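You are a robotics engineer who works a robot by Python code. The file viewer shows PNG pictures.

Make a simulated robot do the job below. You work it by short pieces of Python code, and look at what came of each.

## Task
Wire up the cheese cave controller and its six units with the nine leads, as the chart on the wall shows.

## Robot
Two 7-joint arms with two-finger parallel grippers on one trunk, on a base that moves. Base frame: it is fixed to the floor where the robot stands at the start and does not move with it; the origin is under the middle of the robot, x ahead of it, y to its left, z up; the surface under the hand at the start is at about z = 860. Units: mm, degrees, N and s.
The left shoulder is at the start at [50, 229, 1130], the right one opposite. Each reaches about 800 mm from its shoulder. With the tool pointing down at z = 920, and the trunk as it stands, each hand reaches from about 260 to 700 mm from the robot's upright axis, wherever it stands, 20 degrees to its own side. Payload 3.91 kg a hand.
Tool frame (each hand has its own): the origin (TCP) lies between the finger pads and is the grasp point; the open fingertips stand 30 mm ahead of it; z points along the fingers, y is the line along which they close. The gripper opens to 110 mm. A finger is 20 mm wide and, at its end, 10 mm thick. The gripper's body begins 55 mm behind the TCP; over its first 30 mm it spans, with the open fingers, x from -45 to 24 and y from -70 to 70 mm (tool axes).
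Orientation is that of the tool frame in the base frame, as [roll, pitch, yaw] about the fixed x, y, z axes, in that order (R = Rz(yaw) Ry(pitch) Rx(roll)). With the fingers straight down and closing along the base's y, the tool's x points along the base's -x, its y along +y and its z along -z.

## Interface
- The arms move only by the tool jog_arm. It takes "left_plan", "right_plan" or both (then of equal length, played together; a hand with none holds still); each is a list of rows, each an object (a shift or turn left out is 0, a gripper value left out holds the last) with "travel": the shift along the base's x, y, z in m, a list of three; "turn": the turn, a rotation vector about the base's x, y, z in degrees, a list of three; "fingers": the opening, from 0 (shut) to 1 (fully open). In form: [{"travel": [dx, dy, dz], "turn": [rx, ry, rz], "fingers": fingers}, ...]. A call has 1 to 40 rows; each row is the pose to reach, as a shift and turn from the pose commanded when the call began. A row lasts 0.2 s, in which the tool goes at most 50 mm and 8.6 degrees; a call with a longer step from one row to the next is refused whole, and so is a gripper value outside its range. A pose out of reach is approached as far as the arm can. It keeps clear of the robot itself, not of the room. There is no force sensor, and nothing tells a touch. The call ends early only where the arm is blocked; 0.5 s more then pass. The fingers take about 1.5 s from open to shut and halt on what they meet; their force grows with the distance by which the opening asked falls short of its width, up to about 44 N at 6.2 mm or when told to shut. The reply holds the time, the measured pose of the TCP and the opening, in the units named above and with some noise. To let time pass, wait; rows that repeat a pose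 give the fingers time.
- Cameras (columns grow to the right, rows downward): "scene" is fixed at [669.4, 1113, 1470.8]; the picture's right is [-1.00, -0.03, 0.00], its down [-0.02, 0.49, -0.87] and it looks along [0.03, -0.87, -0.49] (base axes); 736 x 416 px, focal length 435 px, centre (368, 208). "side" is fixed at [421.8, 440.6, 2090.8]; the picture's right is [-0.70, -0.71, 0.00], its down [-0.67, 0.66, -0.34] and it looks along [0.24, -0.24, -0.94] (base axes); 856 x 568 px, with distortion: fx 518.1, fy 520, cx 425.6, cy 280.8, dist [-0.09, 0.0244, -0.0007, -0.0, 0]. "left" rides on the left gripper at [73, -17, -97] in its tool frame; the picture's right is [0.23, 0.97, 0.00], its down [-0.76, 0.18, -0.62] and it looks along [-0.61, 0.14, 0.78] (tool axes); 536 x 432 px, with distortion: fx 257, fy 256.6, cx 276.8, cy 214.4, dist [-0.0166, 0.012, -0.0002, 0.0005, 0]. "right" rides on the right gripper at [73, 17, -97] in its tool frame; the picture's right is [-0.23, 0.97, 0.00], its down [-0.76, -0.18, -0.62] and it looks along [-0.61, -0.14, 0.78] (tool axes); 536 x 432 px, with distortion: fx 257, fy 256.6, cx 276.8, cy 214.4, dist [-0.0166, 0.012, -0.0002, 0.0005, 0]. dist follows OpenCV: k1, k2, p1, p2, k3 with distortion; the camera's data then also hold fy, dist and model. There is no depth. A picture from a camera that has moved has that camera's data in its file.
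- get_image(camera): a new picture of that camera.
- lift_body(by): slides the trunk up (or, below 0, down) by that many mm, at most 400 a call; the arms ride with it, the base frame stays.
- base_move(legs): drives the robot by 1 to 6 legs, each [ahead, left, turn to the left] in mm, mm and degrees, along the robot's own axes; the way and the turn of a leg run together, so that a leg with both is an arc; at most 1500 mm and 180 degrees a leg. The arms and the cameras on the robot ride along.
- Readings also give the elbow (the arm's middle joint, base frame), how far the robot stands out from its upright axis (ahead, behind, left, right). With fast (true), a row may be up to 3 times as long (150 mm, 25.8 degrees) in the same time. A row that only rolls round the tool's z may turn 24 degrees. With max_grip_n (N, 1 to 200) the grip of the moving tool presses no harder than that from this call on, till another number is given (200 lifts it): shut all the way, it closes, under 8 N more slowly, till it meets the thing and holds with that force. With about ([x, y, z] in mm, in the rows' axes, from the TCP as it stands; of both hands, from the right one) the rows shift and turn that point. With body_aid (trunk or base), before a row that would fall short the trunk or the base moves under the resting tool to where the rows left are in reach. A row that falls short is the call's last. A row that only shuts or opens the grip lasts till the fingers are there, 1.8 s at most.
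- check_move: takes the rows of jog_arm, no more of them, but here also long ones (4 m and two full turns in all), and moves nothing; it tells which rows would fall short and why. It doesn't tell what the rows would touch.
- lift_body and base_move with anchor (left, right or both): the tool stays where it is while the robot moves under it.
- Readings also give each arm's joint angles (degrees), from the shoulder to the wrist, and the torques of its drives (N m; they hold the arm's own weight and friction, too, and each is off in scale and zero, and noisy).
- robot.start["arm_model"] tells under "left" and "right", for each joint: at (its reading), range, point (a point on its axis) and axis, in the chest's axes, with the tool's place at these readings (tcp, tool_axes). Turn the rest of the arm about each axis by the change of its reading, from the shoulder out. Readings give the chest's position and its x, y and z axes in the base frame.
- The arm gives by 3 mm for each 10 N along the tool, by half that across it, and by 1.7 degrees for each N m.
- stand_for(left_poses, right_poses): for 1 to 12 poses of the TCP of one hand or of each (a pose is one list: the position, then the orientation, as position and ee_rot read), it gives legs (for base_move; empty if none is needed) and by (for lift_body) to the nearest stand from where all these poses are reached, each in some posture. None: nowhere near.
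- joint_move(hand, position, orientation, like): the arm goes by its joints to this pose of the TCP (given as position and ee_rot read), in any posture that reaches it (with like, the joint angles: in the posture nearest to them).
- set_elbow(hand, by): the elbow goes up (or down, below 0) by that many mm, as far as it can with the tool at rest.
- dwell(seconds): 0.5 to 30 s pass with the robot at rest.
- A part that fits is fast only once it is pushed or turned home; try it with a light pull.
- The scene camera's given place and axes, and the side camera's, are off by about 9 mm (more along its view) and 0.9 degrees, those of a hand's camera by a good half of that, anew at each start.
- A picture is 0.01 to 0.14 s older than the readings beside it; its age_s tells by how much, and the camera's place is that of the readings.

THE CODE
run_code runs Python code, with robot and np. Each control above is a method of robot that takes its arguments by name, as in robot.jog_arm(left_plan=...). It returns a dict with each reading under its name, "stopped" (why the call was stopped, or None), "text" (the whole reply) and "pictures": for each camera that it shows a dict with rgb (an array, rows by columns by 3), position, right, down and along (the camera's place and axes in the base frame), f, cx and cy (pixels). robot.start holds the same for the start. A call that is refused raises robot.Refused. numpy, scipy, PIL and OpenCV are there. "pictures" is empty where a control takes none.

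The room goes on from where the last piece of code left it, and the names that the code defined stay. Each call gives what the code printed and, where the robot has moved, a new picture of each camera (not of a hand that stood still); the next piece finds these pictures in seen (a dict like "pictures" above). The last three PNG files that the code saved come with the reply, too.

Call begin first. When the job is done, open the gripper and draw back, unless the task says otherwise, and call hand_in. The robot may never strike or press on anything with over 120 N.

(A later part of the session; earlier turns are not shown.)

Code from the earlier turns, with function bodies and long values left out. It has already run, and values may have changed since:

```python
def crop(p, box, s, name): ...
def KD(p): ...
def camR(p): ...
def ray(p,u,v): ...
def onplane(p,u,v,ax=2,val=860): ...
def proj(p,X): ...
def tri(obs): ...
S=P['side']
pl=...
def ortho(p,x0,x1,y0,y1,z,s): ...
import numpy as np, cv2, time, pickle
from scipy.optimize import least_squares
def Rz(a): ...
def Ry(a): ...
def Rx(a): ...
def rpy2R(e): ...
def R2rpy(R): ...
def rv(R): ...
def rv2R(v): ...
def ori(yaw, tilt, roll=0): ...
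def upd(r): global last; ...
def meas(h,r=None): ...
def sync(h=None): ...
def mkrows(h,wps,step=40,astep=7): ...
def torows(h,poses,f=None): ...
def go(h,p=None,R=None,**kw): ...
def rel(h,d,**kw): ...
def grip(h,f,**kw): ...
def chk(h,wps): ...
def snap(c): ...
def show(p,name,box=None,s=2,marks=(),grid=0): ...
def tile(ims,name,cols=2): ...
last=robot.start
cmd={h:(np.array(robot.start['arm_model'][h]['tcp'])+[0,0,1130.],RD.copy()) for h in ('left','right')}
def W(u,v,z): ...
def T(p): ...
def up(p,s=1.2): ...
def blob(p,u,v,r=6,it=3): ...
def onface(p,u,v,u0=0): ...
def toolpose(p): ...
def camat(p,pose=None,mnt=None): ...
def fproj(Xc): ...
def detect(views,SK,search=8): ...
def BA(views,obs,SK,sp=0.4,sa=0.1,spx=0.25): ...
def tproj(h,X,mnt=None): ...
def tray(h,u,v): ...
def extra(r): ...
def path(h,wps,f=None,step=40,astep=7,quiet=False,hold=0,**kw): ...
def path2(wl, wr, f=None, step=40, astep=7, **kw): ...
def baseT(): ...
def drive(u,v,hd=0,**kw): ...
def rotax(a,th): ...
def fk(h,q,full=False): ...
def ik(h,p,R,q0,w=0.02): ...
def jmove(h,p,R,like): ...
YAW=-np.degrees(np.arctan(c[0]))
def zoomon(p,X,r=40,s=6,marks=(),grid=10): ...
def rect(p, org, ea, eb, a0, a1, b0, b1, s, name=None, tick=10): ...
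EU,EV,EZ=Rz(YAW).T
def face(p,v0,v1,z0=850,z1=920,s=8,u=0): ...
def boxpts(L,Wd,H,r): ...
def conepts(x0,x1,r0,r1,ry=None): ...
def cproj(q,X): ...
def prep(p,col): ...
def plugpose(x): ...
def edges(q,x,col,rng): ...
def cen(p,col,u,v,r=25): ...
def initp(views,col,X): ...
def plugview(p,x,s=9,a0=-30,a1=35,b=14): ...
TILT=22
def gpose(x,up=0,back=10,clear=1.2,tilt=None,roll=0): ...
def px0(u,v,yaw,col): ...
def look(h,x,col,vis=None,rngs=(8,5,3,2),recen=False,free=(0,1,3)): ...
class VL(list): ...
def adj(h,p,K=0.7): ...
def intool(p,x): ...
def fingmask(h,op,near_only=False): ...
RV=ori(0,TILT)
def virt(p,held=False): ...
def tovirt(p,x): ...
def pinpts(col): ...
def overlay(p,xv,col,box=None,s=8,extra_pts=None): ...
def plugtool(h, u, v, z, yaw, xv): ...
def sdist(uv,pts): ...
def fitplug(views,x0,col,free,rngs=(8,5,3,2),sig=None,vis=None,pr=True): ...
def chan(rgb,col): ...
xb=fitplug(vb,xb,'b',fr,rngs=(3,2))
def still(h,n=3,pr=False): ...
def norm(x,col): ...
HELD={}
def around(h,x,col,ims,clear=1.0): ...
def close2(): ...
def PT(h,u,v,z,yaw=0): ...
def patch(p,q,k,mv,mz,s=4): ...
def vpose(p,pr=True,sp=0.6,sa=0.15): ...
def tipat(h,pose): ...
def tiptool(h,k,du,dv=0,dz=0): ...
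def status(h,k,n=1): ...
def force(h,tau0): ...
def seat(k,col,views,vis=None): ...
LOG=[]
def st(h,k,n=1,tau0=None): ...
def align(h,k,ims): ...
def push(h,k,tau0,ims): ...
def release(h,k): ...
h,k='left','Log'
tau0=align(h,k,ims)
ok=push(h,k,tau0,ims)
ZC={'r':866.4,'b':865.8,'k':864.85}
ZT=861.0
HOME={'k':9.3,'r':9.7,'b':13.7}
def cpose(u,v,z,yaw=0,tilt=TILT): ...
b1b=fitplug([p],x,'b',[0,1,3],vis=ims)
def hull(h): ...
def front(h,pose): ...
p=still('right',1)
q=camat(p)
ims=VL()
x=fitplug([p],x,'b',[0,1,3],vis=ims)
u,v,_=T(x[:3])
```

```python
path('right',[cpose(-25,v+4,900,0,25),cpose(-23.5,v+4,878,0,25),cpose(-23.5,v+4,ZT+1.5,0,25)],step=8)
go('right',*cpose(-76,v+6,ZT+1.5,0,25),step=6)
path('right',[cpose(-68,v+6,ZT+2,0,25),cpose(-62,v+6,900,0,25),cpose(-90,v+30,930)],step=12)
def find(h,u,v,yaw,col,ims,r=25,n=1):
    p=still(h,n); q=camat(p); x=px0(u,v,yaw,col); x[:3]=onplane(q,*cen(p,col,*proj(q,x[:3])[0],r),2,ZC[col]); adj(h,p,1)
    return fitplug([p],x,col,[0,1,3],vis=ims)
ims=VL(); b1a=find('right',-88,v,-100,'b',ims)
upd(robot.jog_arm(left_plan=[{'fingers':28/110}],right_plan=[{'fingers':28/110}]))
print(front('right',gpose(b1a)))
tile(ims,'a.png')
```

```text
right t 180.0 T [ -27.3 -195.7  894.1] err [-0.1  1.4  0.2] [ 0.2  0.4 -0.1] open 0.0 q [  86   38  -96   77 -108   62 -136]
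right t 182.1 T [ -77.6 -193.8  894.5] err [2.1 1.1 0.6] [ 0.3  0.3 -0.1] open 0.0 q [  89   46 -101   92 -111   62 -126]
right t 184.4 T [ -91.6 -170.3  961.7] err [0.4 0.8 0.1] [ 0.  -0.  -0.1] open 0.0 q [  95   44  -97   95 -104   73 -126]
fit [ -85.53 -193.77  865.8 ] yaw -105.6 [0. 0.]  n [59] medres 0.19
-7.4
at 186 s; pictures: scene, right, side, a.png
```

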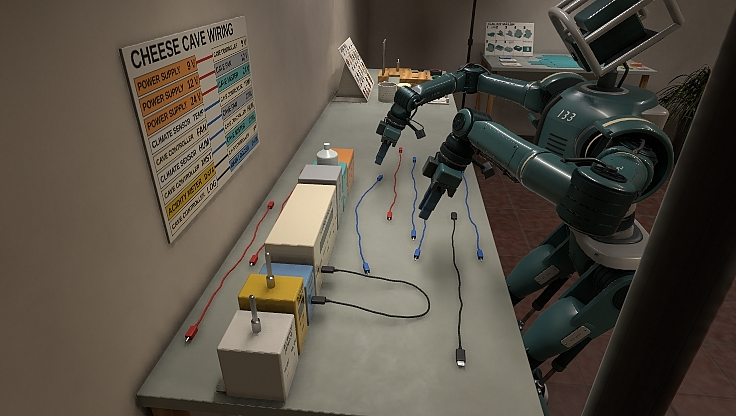

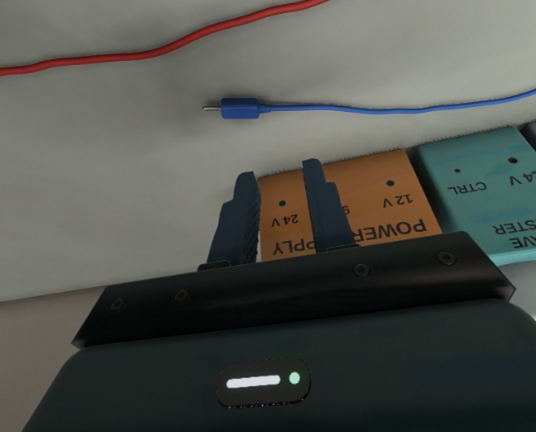

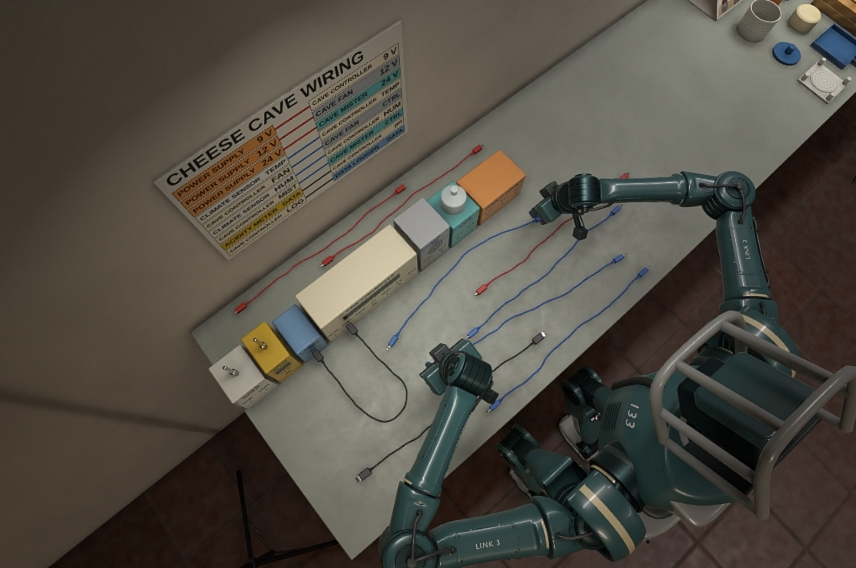

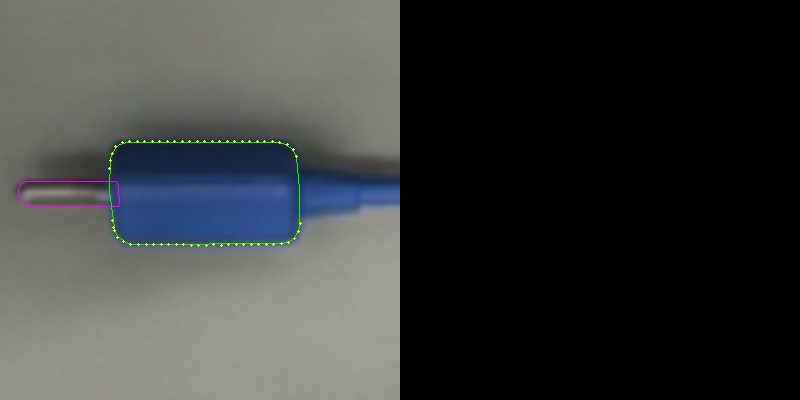

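```python
def hoverp(x,up,du=0):
    t,R=gpose(x,up); return t+EU*du,R
path2([hoverp(b1b,90,-50),hoverp(b1b,45)],[hoverp(b1a,90,-50),hoverp(b1a,45)])
ims=VL()
b1a,_=look('right',b1a,'b'); b1b,_=look('left',b1b,'b')
b1a=around('right',b1a,'b',ims); b1b=around('left',b1b,'b',ims); tile(ims,'a.png')
```

```text
left t 189.7 T [-88.  294.8 938.1] err [ 0.9  0.2 -0.7] [-0.1  0.2  0.2] open 27.7 q [  96   26 -106   65  -92   98  -36]
right t 189.7 T [ -81.5 -183.1  939.2] err [ 0.7 -0.9  0.4] [ 0.2 -0.2  0.1] open 27.8 q [  97   21 -109   61  -89   97  -36]
fit [ -87.51 -194.75  865.8 ] yaw -105.0 [0. 0.]  n [55] medres 0.26
fit [-92.69 306.58 865.8 ] yaw 106.9 [0. 0.]  n [57] medres 0.07
fit [ -86.14 -193.51  865.8 ] yaw -105.3 [0. 0.]  n [58] medres 0.21
fit [ -85.74 -193.94  865.8 ] yaw -105.4 [0. 0.]  n [57] medres 0.15
right corner above table 0.6 xv [ 11.88  -0.43 -27.42  -0.47   0.31   0.12]
fit [-93.51 306.7  865.8 ] yaw 107.0 [0. 0.]  n [59] medres 0.18
fit [-92.58 305.32 865.8 ] yaw 107.2 [0. 0.]  n [59] medres 0.18
left corner above table 0.82 xv [ 11.38   0.1  -27.58   0.24  -0.    -0.06]
at 198 s; pictures: scene, right, left, side, a.png
```

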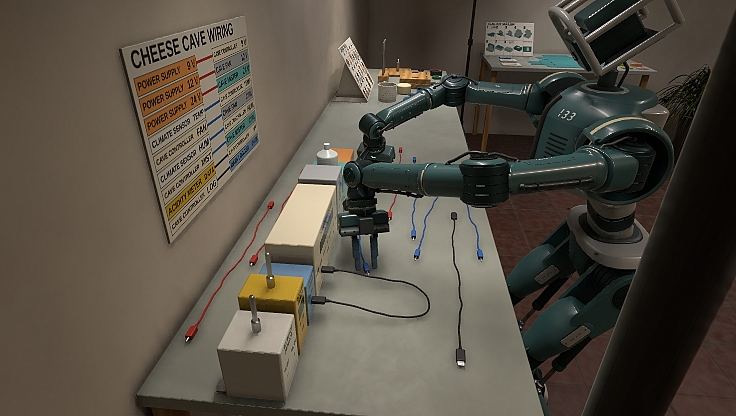

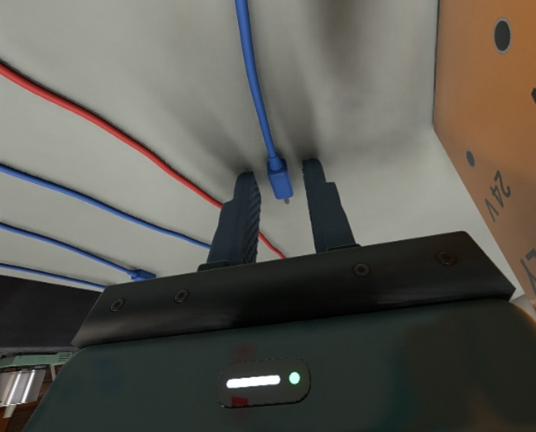

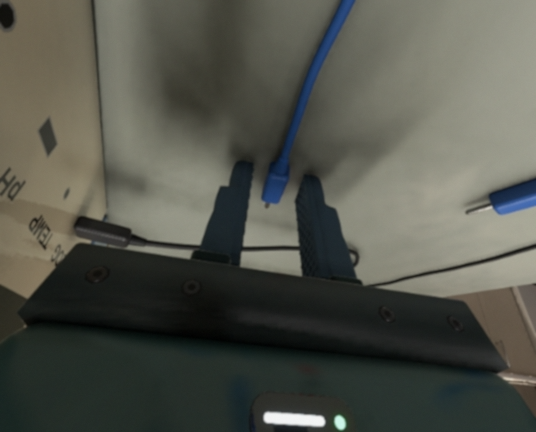

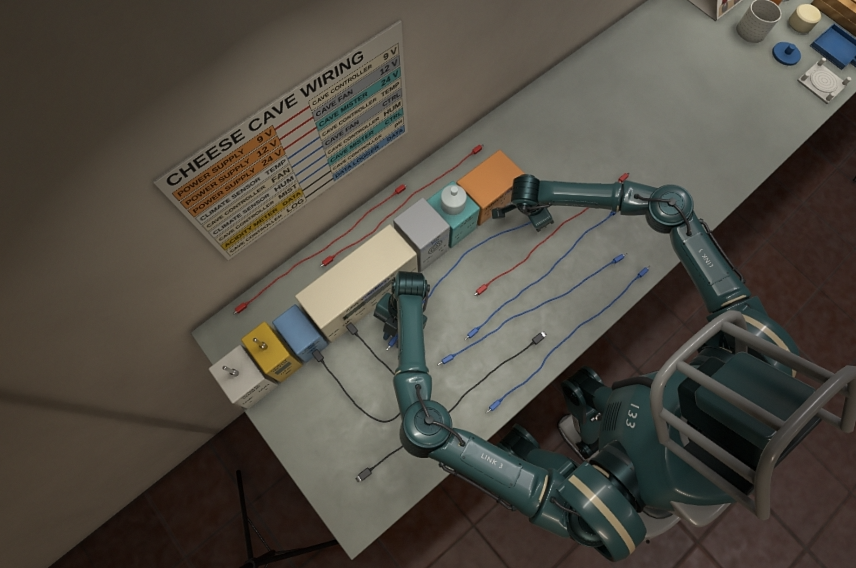

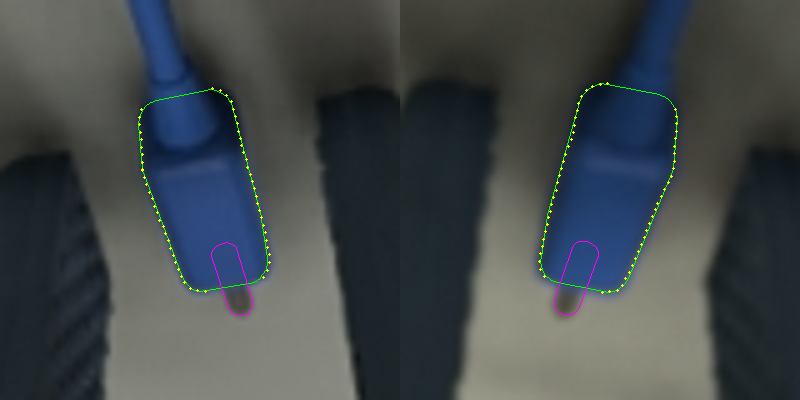

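```python
def plugT(h):
    t,R=cmd[h]; M=R@RV.T; c=t+M@HELD[h]['xv'][:3]; return (*T(c),np.degrees(np.arctan2(M[1,0],M[0,0]))-YAW)
def lift2(ufar=-130,z=990,sep=290,shift=0):
    close2()
    for h in HELD: HELD[h]['p1']=snap(h); HELD[h]['xv'][[1,3,5]]=0
    ul,vl,_,yl=plugT('left'); ur,vr_,_,yr=plugT('right'); m=(vl+vr_)/2
    path2([PT('left',ul,vl-3,882,yl),PT('left',min(ul,ufar),vl-10,940,min(yl,85))],[PT('right',ur,vr_+3,882,yr),PT('right',min(ur,ufar),vr_+10,940,max(yr,-85))],step=15)
    um=min(ufar,(ul+ur)/2)
    path2([PT('left',um,m+shift/2+200,z-15,45),PT('left',um,m+shift+sep/2,z,0)],[PT('right',um,m+shift/2-200,z-15,-45),PT('right',um,m+shift-sep/2,z,0)],step=25)
def heldviews(name='a.png'):
    for h in HELD: HELD[h]['p2']=snap(h)
    tile([overlay(HELD[h][k],HELD[h]['xv'],HELD[h]['col'],s=6) for h in HELD for k in ('p0','p2')],name,4)
lift2(shift=60,sep=270)
drive(-650,380)
heldviews(); print(plugT('left'),plugT('right'))
```

```text
open 10.7 10.9
left t 200.8 T [-130.9  285.2  965.9] err [ 0.1  1.1 -1.7] [-0.1 -0.1  0.1] open 10.7 q [ 101   35 -106   88  -96   97  -44]
right t 200.8 T [-131.9 -170.5  966. ] err [-0.7  1.7 -1.4] [ 0.1  0.2 -0.3] open 10.9 q [ 103   30 -108   86  -92   96  -41]
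left t 203.8 T [-140.9  252.1 1015.9] err [ 0.6  1.5 -1.7] [-0.2 -0.1  0.2] open 10.7 q [ 106   50 -100  108  -98   77 -120]
right t 203.8 T [-142.5  -18.6 1018.6] err [-0.5  0.8  1.2] [ 0.1  0.2 -0.5] open 10.9 q [ 105   24  -99   98  -98   80 -104]
base [-653.46  385.     -0.29] None chest z 1138.1
(np.float64(-133.02469058407843), np.float64(593.0906072270996), np.float64(988.6386465662223), np.float64(0.16925457316914638)) (np.float64(-131.64228244493256), np.float64(321.5051009202073), np.float64(989.7389871584837), np.float64(-0.19328472674852115))
at 207 s; pictures: scene, right, left, side, a.png
```

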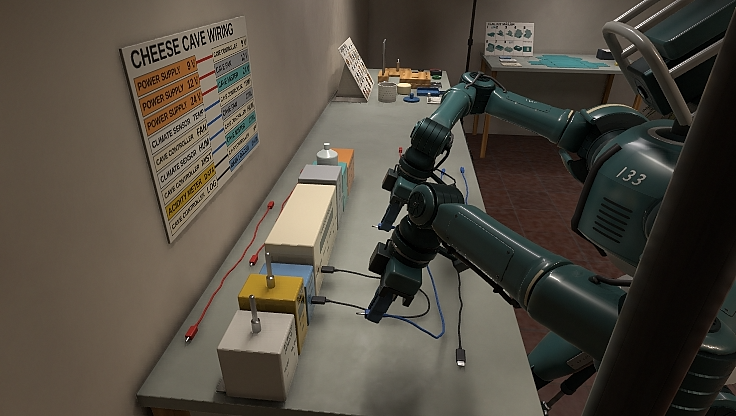

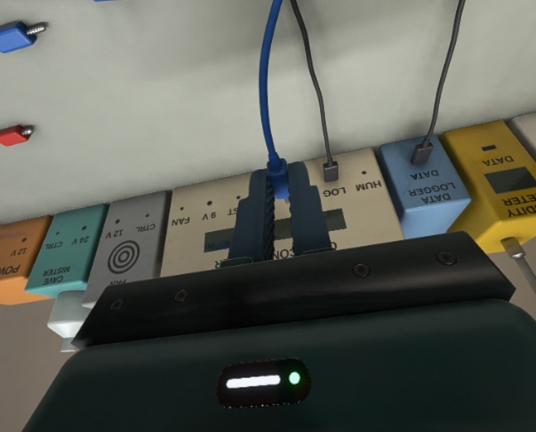

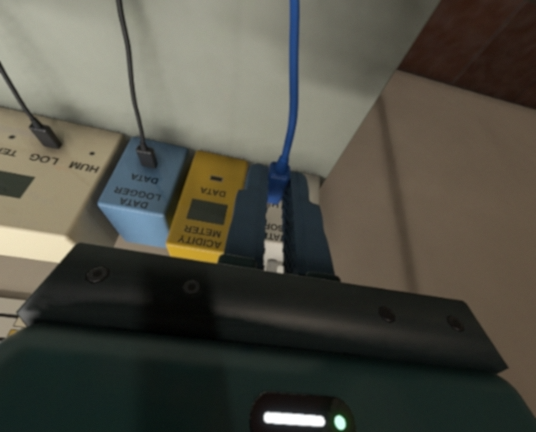

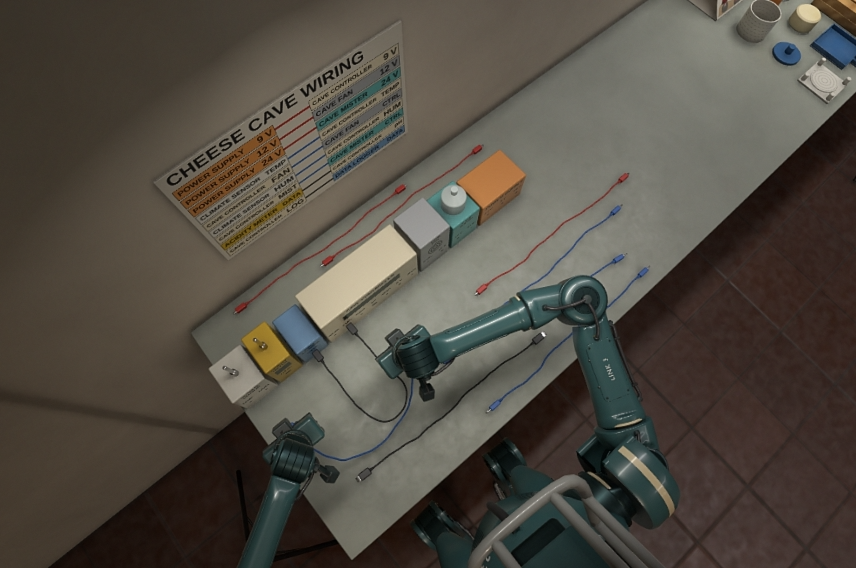

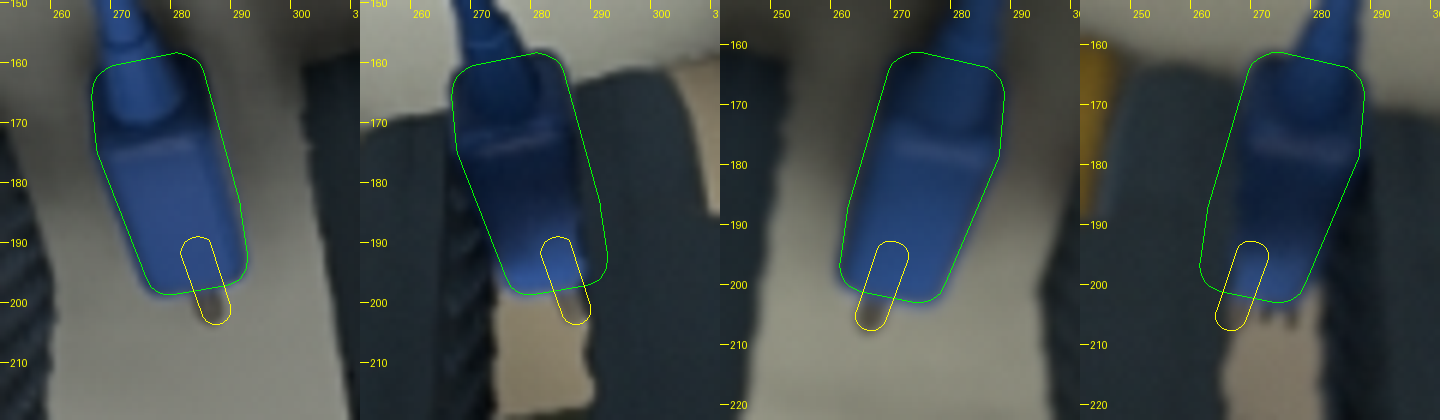

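```python
h,k='right','cHUM'; ims=[]
path2([PT('left',-75,615,975,0),PT('left',-70,615,940,0)],[tiptool(h,k,-35,0,70),tiptool(h,k,-25,0,20)],step=20)
tau0=align(h,k,ims); ok=push(h,k,tau0,ims); tile(ims,'a.png',4)
```

```text
left t 209.8 T [-81.  614.5 966.9] err [ 0.4 -0.5 -0.7] [-0.1 -0.1  0.2] open 10.7 q [  99   46 -102   93 -101   70 -129]
right t 209.8 T [-64.2 404.3 947.4] err [ 0.3 -0.2 -0.1] [ 0.1  0.1 -0.3] open 10.9 q [  95    4 -102   67 -101   72 -113]
  right cHUM cmd [-14.    0.4  -0. ] tip [-13.6    0.8    0.21] ang [ 0.1 -0.2  0.2]  F 
  right cHUM cmd [-3.   0.4 -0. ] tip [-2.52 -0.37  0.25] ang [ 0.1  0.3 -0.3]  F 
  right cHUM cmd [-3.   0.4 -0. ] tip [-3.98  1.03  0.23] ang [ 0.1 -0.1  0.2]  F 
  right cHUM cmd [-3.   0.4 -0. ] tip [-2.66 -0.3   0.22] ang [-0.4 -0.3 -0.3]  F 
  right cHUM cmd [-3.   0.4 -0. ] tip [-3.85  0.97  0.  ] ang [0.1 0.3 0.2]  F 
  right cHUM cmd [ 2.   0.4 -0. ] tip [1.79 0.14 0.07] ang [ 0.   0.3 -0.3]  F [-0. -0.  0.]
  right cHUM cmd [ 5.   0.4 -0.5] tip [ 3.83 -0.15 -0.07] ang [-0.   0.2 -0.4]  F [ 2.  1. -1.]
  right cHUM cmd [ 8.   0.4 -0.5] tip [ 6.91 -0.14 -0.04] ang [-0.1  0.3 -0.4]  F [ 2.  2. -2.]
  right cHUM cmd [11.   0.4 -0.5] tip [ 8.55 -0.21 -0.08] ang [-0.1  0.6 -0.5]  F [ 5.  2. -2.]
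right t 220.8 T [-29.2 404.9 927.6] err [-3.7  0.3  0.6] [-0.   0.9 -0.4] open 10.9 q [  92   -2 -101   51 -100   70 -123]
  right cHUM cmd [14.   0.4 -0.5] tip [ 9.7  -0.25 -0.09] ang [-0.1  0.8 -0.5]  F [ 8.  3. -3.]
right t 221.9 T [-25.8 405.1 927.7] err [-3.3  0.4  0.7] [-0.1  0.9 -0.4] open 10.9 q [  91   -3 -101   50  -99   70 -124]
  right cHUM cmd [17.   0.4 -0.5] tip [13.58 -0.32 -0.11] ang [-0.1  0.8 -0.4]  F [ 8.  2. -2.]
right t 223.1 T [-25.2 404.8 928.3] err [-5.7  0.4  1.3] [-0.3  1.  -0.4] open 10.9 q [  91   -3 -101   48  -99   70 -125]
  right cHUM cmd [20.   0.4 -0.5] tip [14.37 -0.3  -0.15] ang [-0.3  1.  -0.4]  F [12.  3. -3.]
right t 224.2 T [-25.  404.9 928.5] err [-8.5  0.6  1.5] [-0.3  1.4 -0.4] open 10.9 q [  91   -4 -101   47  -99   70 -126]
  right cHUM cmd [23.   0.4 -0.5] tip [14.38 -0.3  -0.22] ang [-0.3  1.5 -0.4]  F [19.  3. -3.]
  right cHUM cmd [12.7 -0.3 -0.2] tip [14.35 -0.3  -0.02] ang [ 0.1 -0.1 -0.2]  F [-3. -1. -0.]
right t 226.8 T [-24.9 404.1 927.6] err [-3.7  0.1  0.3] [-0.   0.7 -0.3] open 10.9 q [  91   -2 -101   50 -100   70 -124]
  right cHUM cmd [14.8 -0.3 -0.2] tip [14.37 -0.32 -0.07] ang [ 0.1  0.4 -0.2]  F [ 2. -1. -0.]
SEATED right cHUM [14.37 -0.32 -0.07]
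at 228 s; pictures: scene, right, left, side, a.png
```

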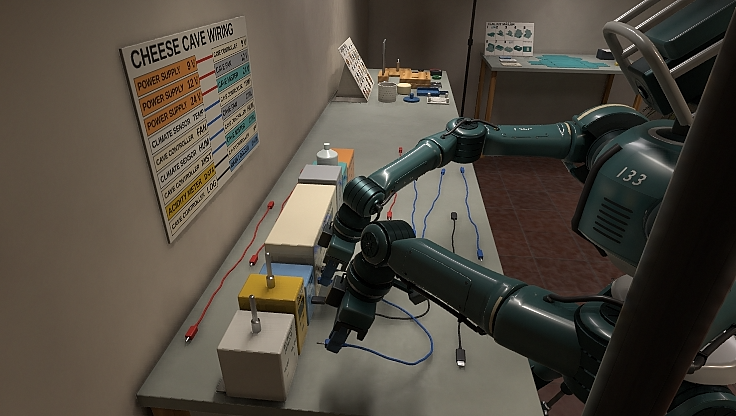

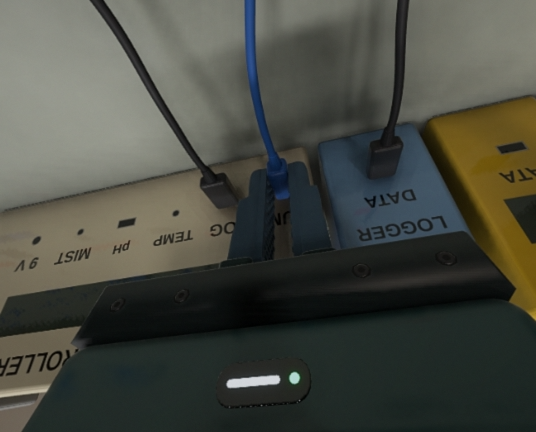

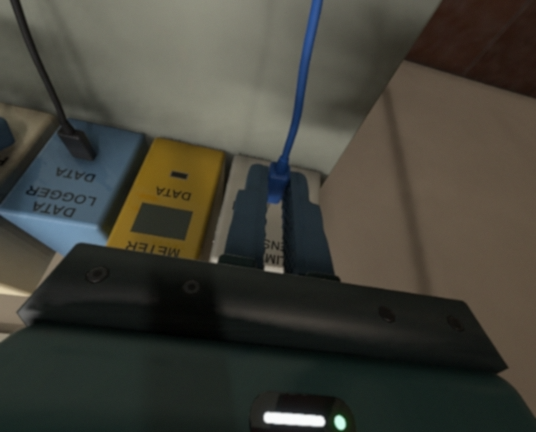

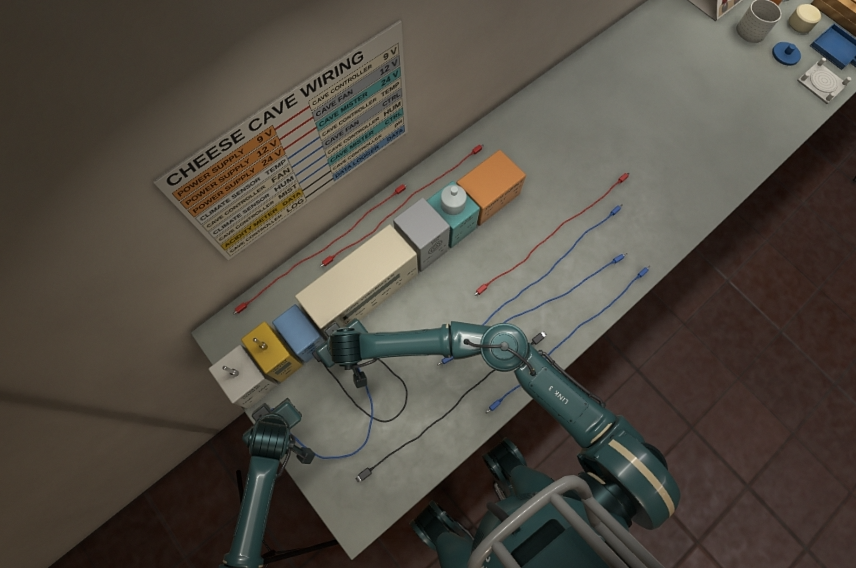

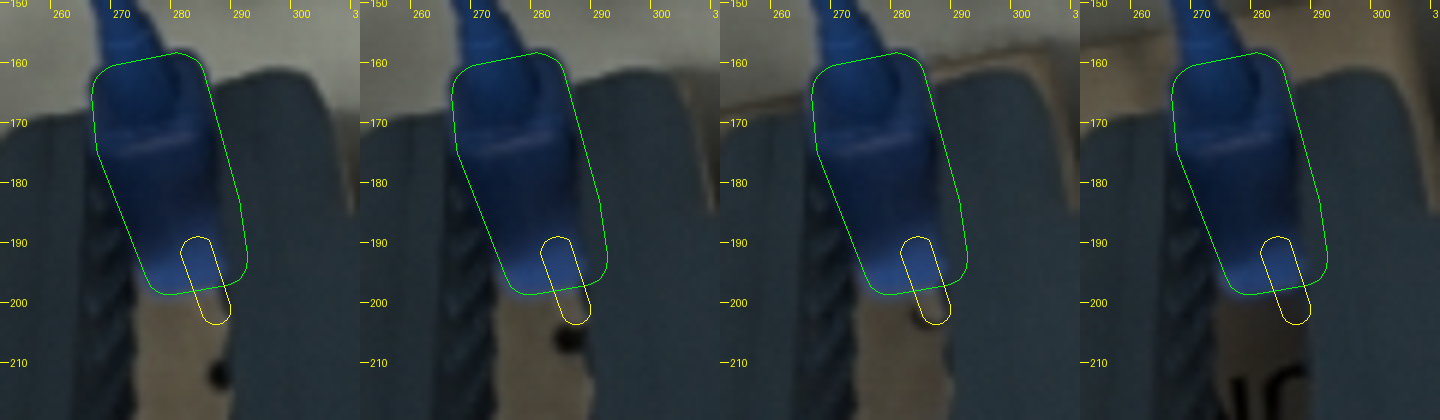

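```python
release(h,k); go('right',W(-130,260,1000),ori(YAW,TILT),quiet=True)
BIAS={'right':[0.1,0.0],'left':[0.1,0.0]}
def align(h,k,ims):
    b=np.array(BIAS[h])
    go(h,*tiptool(h,k,-14,*b),step=12,quiet=True); p,e=st(h,k); adj(h,p,.8); ims.append(overlay(p,HELD[h]['xv'],HELD[h]['col'],s=6))
    for i in range(4):
        go(h,*tiptool(h,k,-3,*b),step=6,quiet=True); p,e=st(h,k); adj(h,p,.5)
        if np.hypot(*(e[1:]-b))<0.6: break
    return np.array(last[h+'_joint torques'])
def push(h,k,tau0,ims):
    b=np.array(BIAS[h]); col=HELD[h]['col']; H=HOME[col]; prev=-9
    for d in list(np.arange(2,H+13,3.)):
        go(h,*tiptool(h,k,d,b[0],b[1]-(0.3 if d>4 else 0)),step=2,quiet=2); p,e=st(h,k,1,tau0); F=force(h,tau0)
        if d==2: ims.append(overlay(p,HELD[h]['xv'],col,s=6))
        if d>=5 and e[0]<1.0: print('JAM at mouth'); break
        if F[0]>14 and e[0]-prev<0.5 and e[0]>H-2: break
        if F[0]>24: break
        prev=e[0]
    ims.append(overlay(p,HELD[h]['xv'],col,s=6))
    ok=e[0]>H-2
    if ok:
        e0=e.copy(); go(h,*tiptool(h,k,e0[0]-2,*e0[1:]),step=4,quiet=2); p,e=st(h,k,1,tau0); ok=abs(e[0]-e0[0])<0.5
        path(h,[tiptool(h,k,e0[0]+4,*e0[1:])]*3+[tiptool(h,k,e0[0]+.2,*e0[1:])],step=3,quiet=2); p,e=st(h,k,1,tau0); LOG.append((h,k,col,e0))
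    else: go(h,*tiptool(h,k,max(e[0],0)+.3,*e[1:]),step=3,quiet=2)
    print('SEATED' if ok else 'NOT SEATED',h,k,e); return ok
def path(h,wps,f=None,step=40,astep=7,quiet=False,hold=0,**kw):
    poses=mkrows(h,wps,step,astep); poses+= [poses[-1]]*hold
    while poses:
        ch,poses=poses[:40],poses[40:]
        r=upd(robot.jog_arm(**{h+'_plan':torows(h,ch,f)},**kw))
        cmd[h]=ch[-1]; s=extra(r)
        p,R=meas(h); e=p-cmd[h][0]; ea=rv(R@cmd[h][1].T)
        if r['stopped'] or any('short' in l for l in s):
            print('STOPPED/SHORT',r['stopped'],h,T(p),'err',e,ea,r[h+'_joint angles']); sync(h); raise RuntimeError('stopped')
    if not quiet or (quiet!=2 and np.linalg.norm(e)>4): print(h,'t',r['t'],'T',T(p).round(1),'err',e.round(1),'open',r[h+'_opening'],'q',np.round(r[h+'_joint angles']).astype(int))
    return r
def plugin(h,k,ims):
    tau0=align(h,k,ims); ok=push(h,k,tau0,ims)
    if ok: release(h,k)
    return ok
h,k='left','sHUM'; ims=[]
go(h,*tiptool(h,k,-25,0,15),step=20); plugin(h,k,ims); tile(ims,'a.png',3)
```

```text
right opening 20.8 None
left t 232.3 T [-64.3 603.7 943. ] err [-0.5 -0.2 -0.1] open 10.7 q [  96   42 -102   88 -102   67 -130]
  left sHUM cmd [-14.    0.1  -0. ] tip [-12.2   -0.71  -0.08] ang [-0.3 -0.2  0.2]  F 
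  left sHUM cmd [-3.   0.1 -0. ] tip [-3.71 -0.25  1.01] ang [ 0.  -0.  -0.1]  F 
  left sHUM cmd [-3.   0.1 -0. ] tip [-2.02 -0.28 -0.25] ang [ 0.1 -0.  -0.1]  F 
  left sHUM cmd [ 2.   0.1 -0. ] tip [1.47 0.3  0.29] ang [ 0.1  0.  -0.1]  F [ 0. -0.  0.]
  left sHUM cmd [ 5.   0.1 -0.3] tip [ 4.75 -0.05 -1.15] ang [ 0.1  0.2 -0.1]  F [3. 1. 1.]
  left sHUM cmd [ 8.   0.1 -0.3] tip [ 6.9   0.06 -0.93] ang [ 0.1  0.3 -0.2]  F [3. 1. 2.]
  left sHUM cmd [11.   0.1 -0.3] tip [ 8.25  0.28 -0.7 ] ang [ 0.   0.6 -0.2]  F [6. 1. 2.]
  left sHUM cmd [14.   0.1 -0.3] tip [10.14  0.05 -1.  ] ang [ 0.1  0.7 -0.2]  F [9. 1. 2.]
  left sHUM cmd [17.   0.1 -0.3] tip [14.29  0.06 -1.03] ang [ 0.2  0.7 -0.1]  F [ 8. -0.  2.]
  left sHUM cmd [20.   0.1 -0.3] tip [14.66  0.07 -1.03] ang [ 0.2  0.9 -0.1]  F [14.  0.  1.]
  left sHUM cmd [23.   0.1 -0.3] tip [14.65  0.08 -1.05] ang [ 0.2  1.1 -0. ]  F [18. -1.  0.]
  left sHUM cmd [12.7  0.1 -1.1] tip [14.65  0.08 -0.87] ang [ 0.  -0.3 -0.2]  F [-4.  1.  1.]
  left sHUM cmd [14.9  0.1 -1.1] tip [14.69  0.08 -0.89] ang [ 0.1 -0.1 -0.1]  F [0. 0. 0.]
SEATED left sHUM [14.69  0.08 -0.89]
left opening 20.9 None
at 251 s; pictures: scene, right, left, side, a.png
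```

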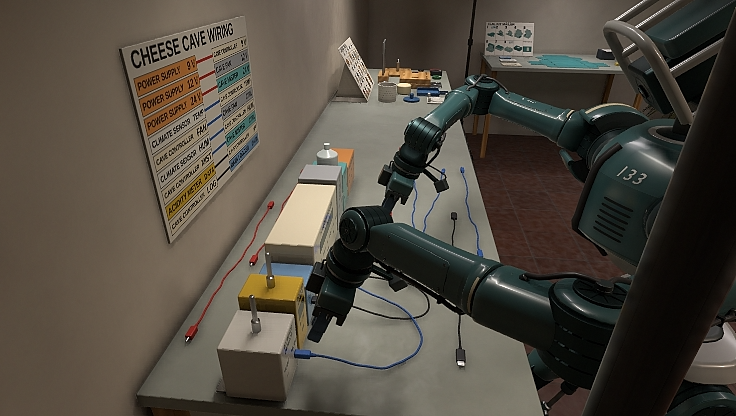

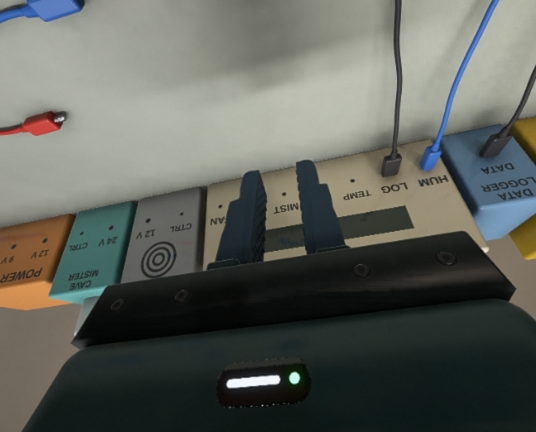

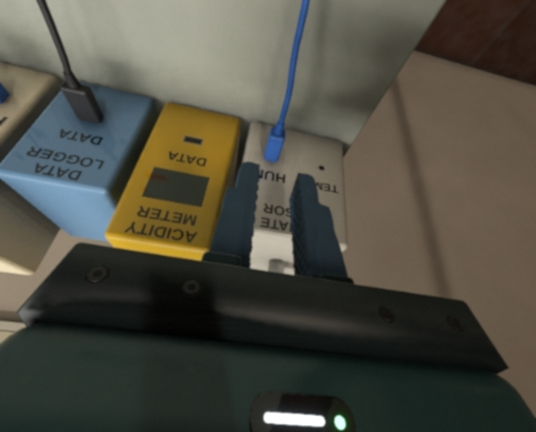

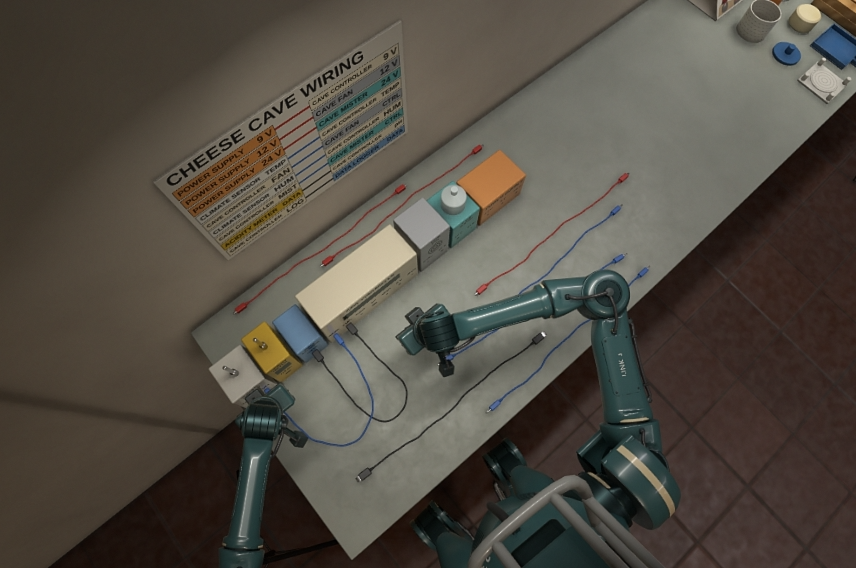

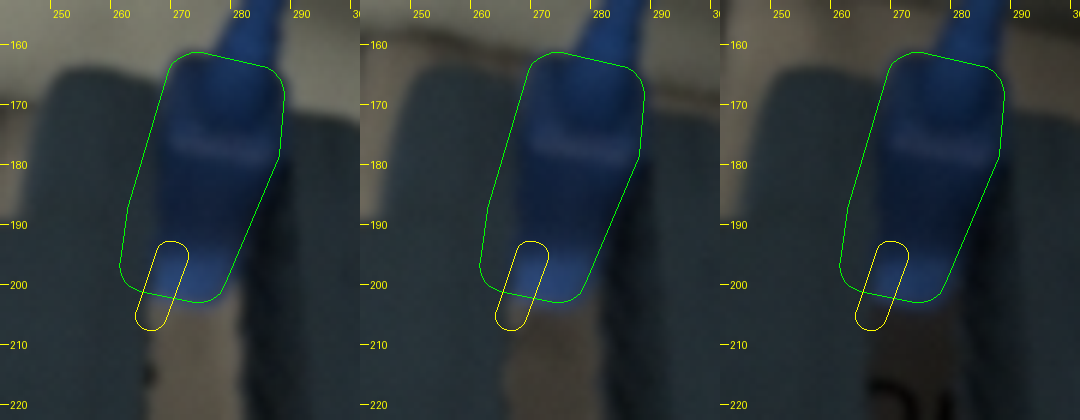

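```python
ZC['b']=866.2
known={'r3a':(-90.4,-30),'r3b':(-117.7,481.1),'b1b':(-42.1,310.9),'b1a':(-35.4,-201),'k1a':(-76,75),'k1b':(-76.5,585.5)}
def sidecen(p,col,u,v):
    c=chan(p['rgb'],col); m=(c>(0.3 if col!='k' else -np.sqrt(85)/5)).astype(np.uint8); m=cv2.resize(m,None,fx=1,fy=1); d=cv2.distanceTransform(m,cv2.DIST_L2,5)
    yy,xx=np.mgrid[:m.shape[0],:m.shape[1]]; d[np.hypot(xx-u,yy-v)>9]=0; w=np.clip(d-d.max()*.55,0,None); return (xx*w).sum()/w.sum(),(yy*w).sum()/w.sum()
uvs={k:sidecen(S,k[0],*pl[k]) for k in pl}
def sidecam(x,p=None):
    q=dict(p or S); R=rv2R(x[3:])@camR(S); q.update(position=S['position']+x[:3],right=R[:,0],down=R[:,1],along=R[:,2]); return q
s=least_squares(lambda x:np.r_[np.concatenate([proj(sidecam(x),W(*known[k],866))[0]-uvs[k] for k in known])/.5,x[:3]/9,x[3:]/.9],np.zeros(6)); XS=s.x; print(XS,np.abs(s.fun[:12]).max()*.5)
G={k:T(onplane(sidecam(XS),*uvs[k],2,866))[:2] for k in pl}; print({k:v.round() for k,v in G.items()})
def sideview(name,u0=-460,u1=270,v0=-600,v1=700,s=1.2,p=None):
    q=sidecam(XS,p or snap('side')); q['cam']='side'; return rect(q,W(0,0,865),-EV,EU,-v1,-v0,u0,u1,s,name,50)
def ready(u=-200,z=1010):
    bv=baseT()[1]; path2([(W(u,bv+215,z),ori(YAW,TILT))],[(W(u,bv-215,z),ori(YAW,TILT))])
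def fingers2(f): upd(robot.jog_arm(left_plan=[{'fingers':f/110}],right_plan=[{'fingers':f/110}]))
def hover2(a,b,col,ims,f=None):
    # a: right plug (u,v,yaw), b: left plug
    fingers2(f or {'k':34,'r':30,'b':28}[col]); xa,xb_=px0(*a,col),px0(*b,col)
    path2([hoverp(xb_,100,-30 if b[0]>-130 else 0),hoverp(xb_,50)],[hoverp(xa,100,-30 if a[0]>-130 else 0),hoverp(xa,50)])
    return find('right',*a,col,ims),find('left',*b,col,ims)
ready(); drive(-740,290)
ims=VL(); xa,xb_=hover2((*G['k2a'],-90),(*G['k2b'],90),'k',ims); tile(ims,'a.png')
```

```text
[ 0.41  3.2   0.06  0.57 -0.03  0.48] 0.35918154071362096
{'r1a': array([219.,  33.]), 'r1b': array([218., 545.]), 'r2a': array([ 178., -208.]), 'r2b': array([178., 303.]), 'b1a': array([ -36., -202.]), 'b1b': array([-42., 310.]), 'k1a': array([-76.,  76.]), 'k1b': array([-77., 586.]), 'r3a': array([-90., -30.]), 'r3b': array([-117.,  481.]), 'b2a': array([-200., -365.]), 'b2b': array([-201.,  144.]), 'b3a': array([-298., -269.]), 'b3b': array([-210.,  233.]), 'k2a': array([-315.,   32.]), 'k2b': array([-289.,  545.]), 'b4a': array([-365., -291.]), 'b4b': array([-363.,  220.])}
left t 252.3 T [-200.6  600.1 1009. ] err [-0.6 -0.  -1. ] [-0.  -0.1 -0.2] open 20.9 q [ 106   57 -100  122 -101   79 -114]
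right t 252.3 T [-199.9  172.2 1009. ] err [ 0.2  2.  -1. ] [ 0.3 -0.  -0.1] open 20.8 q [ 106   55 -100  121 -100   79 -113]
base [-740.6   291.06   -0.39] None chest z 1141.6
left t 258.2 T [-290.3  532.4  944. ] err [-1.4 -0.1  0.2] [-0.1 -0.1  0.1] open 33.9 q [ 101   42 -108  105  -95   97  -28]
right t 258.2 T [-313.8   43.6  943.3] err [ 0.8  0.  -0.5] [-0.1  0.   0.3] open 33.7 q [ 102   43 -109  110  -94   97  -25]
fit [-313.55   33.66  864.85] yaw -92.5 [0. 0.]  n [57] medres 0.2
fit [-287.78  545.85  864.85] yaw 86.9 [0. 0.]  n [56] medres 0.09
at 259 s; pictures: scene, right, left, side, a.png
```

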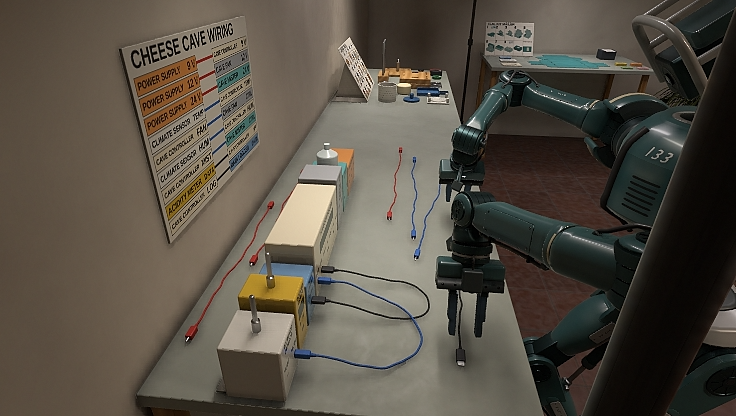

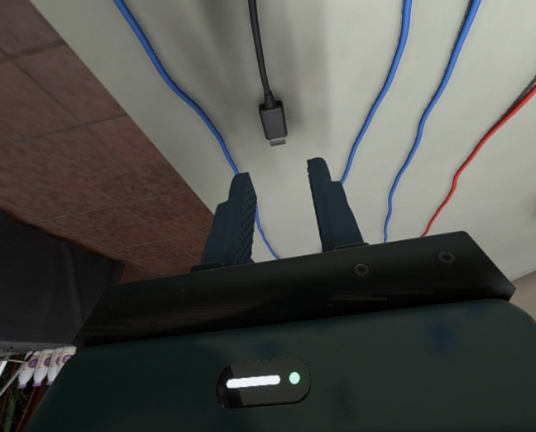

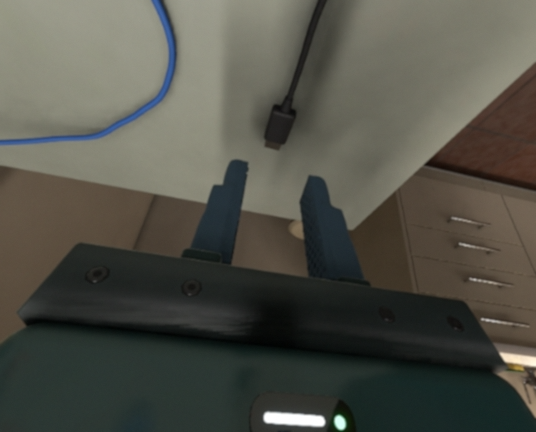

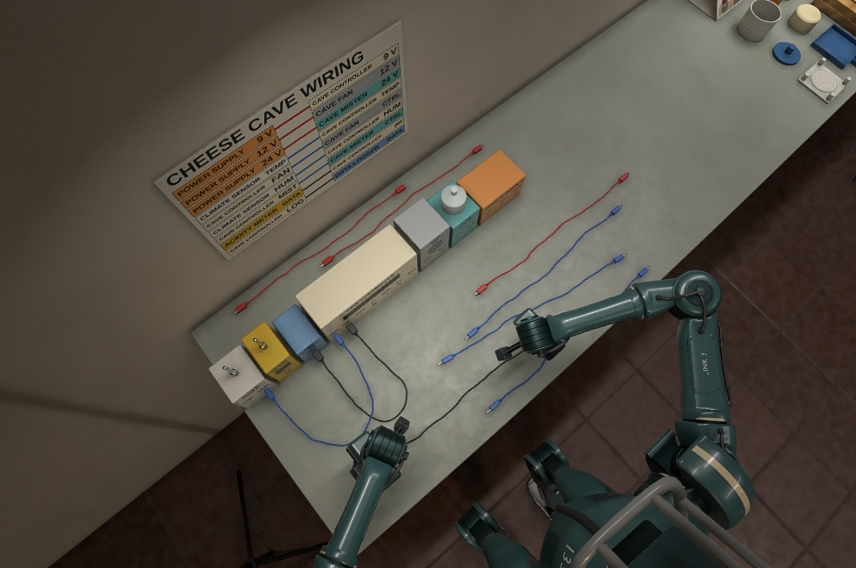

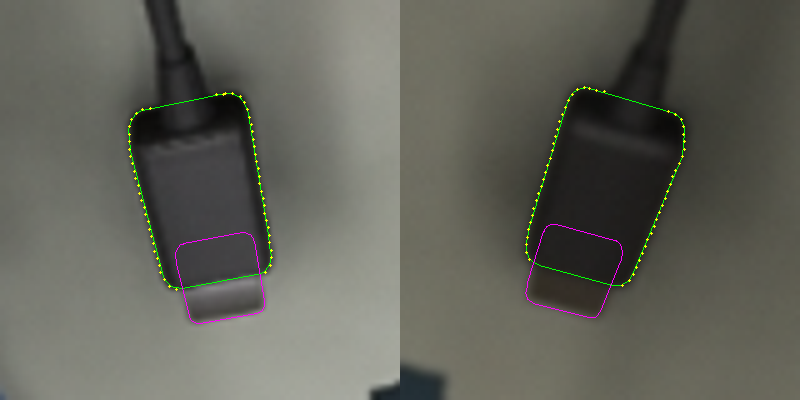

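```python
def lift2(ufar=-130,z=1000,sep=280,shift=0):
    close2()
    for h in HELD: HELD[h]['p1']=snap(h); HELD[h]['xv'][[1,3,5]]=0
    ul,vl,_,yl=plugT('left'); ur,vr_,_,yr=plugT('right'); m=(vl+vr_)/2
    path2([PT('left',ul,vl-3,882,yl),PT('left',min(ul,ufar),vl-10,955,min(yl,85))],[PT('right',ur,vr_+3,882,yr),PT('right',min(ur,ufar),vr_+10,955,max(yr,-85))],step=15)
    u0=min(ufar,(ul+ur)/2); um=max(u0,-200); u1=(u0+um)/2
    path2([PT('left',u1,m+shift/2+200,z-10,45),PT('left',um,m+shift+sep/2,z,0)],[PT('right',u1,m+shift/2-200,z-10,-45),PT('right',um,m+shift-sep/2,z,0)],step=25)
ims=VL(); xa=around('right',xa,'k',ims); xb_=around('left',xb_,'k',ims); tile(ims,'b.png')
lift2(shift=60); drive(-650,370); heldviews()
```

```text
fit [-314.55   34.02  864.85] yaw -92.7 [0. 0.]  n [55] medres 0.11
fit [-313.61   34.41  864.85] yaw -92.8 [0. 0.]  n [55] medres 0.13
right corner above table 1.39 xv [ 12.02   0.49 -29.09   0.04  -0.01   0.42]
fit [-286.58  545.06  864.85] yaw 87.3 [0. 0.]  n [57] medres 0.23
 correct 2.33 [ 12.62   0.25 -30.     0.23]
fit [-288.76  544.81  864.85] yaw 87.7 [0. 0.]  n [58] medres 0.33
left corner above table 0.15 xv [ 10.96  -0.85 -27.84   0.13  -0.12   0.09]
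open 15.6 15.8
left t 272.6 T [-291.   525.8  983.5] err [-0.3  1.9  0.7] [-0.  -0.2 -0.1] open 15.6 q [ 105   42 -106  107  -93  100  -32]
right t 272.6 T [-314.6   56.2  983.4] err [ 0.5 -0.3 -0.7] [-0.3 -0.5 -0. ] open 15.8 q [ 106   42 -106  112  -92  100  -28]
left t 275.8 T [-209.8  489.6 1026.5] err [ 1.1 -0.1 -1.3] [-0.1 -0.2 -0.2] open 15.6 q [ 107   46 -100  103  -97   77 -122]
right t 275.8 T [-211.7  208.7 1028.9] err [ 0.2 -0.9 -0.2] [ 0.2 -0.1 -0. ] open 15.8 q [ 105   26  -98   96  -97   80 -110]
base [-651.06  363.22   -0.19] None chest z 1140.7
at 277 s; pictures: scene, right, left, side, b.png, a.png
```

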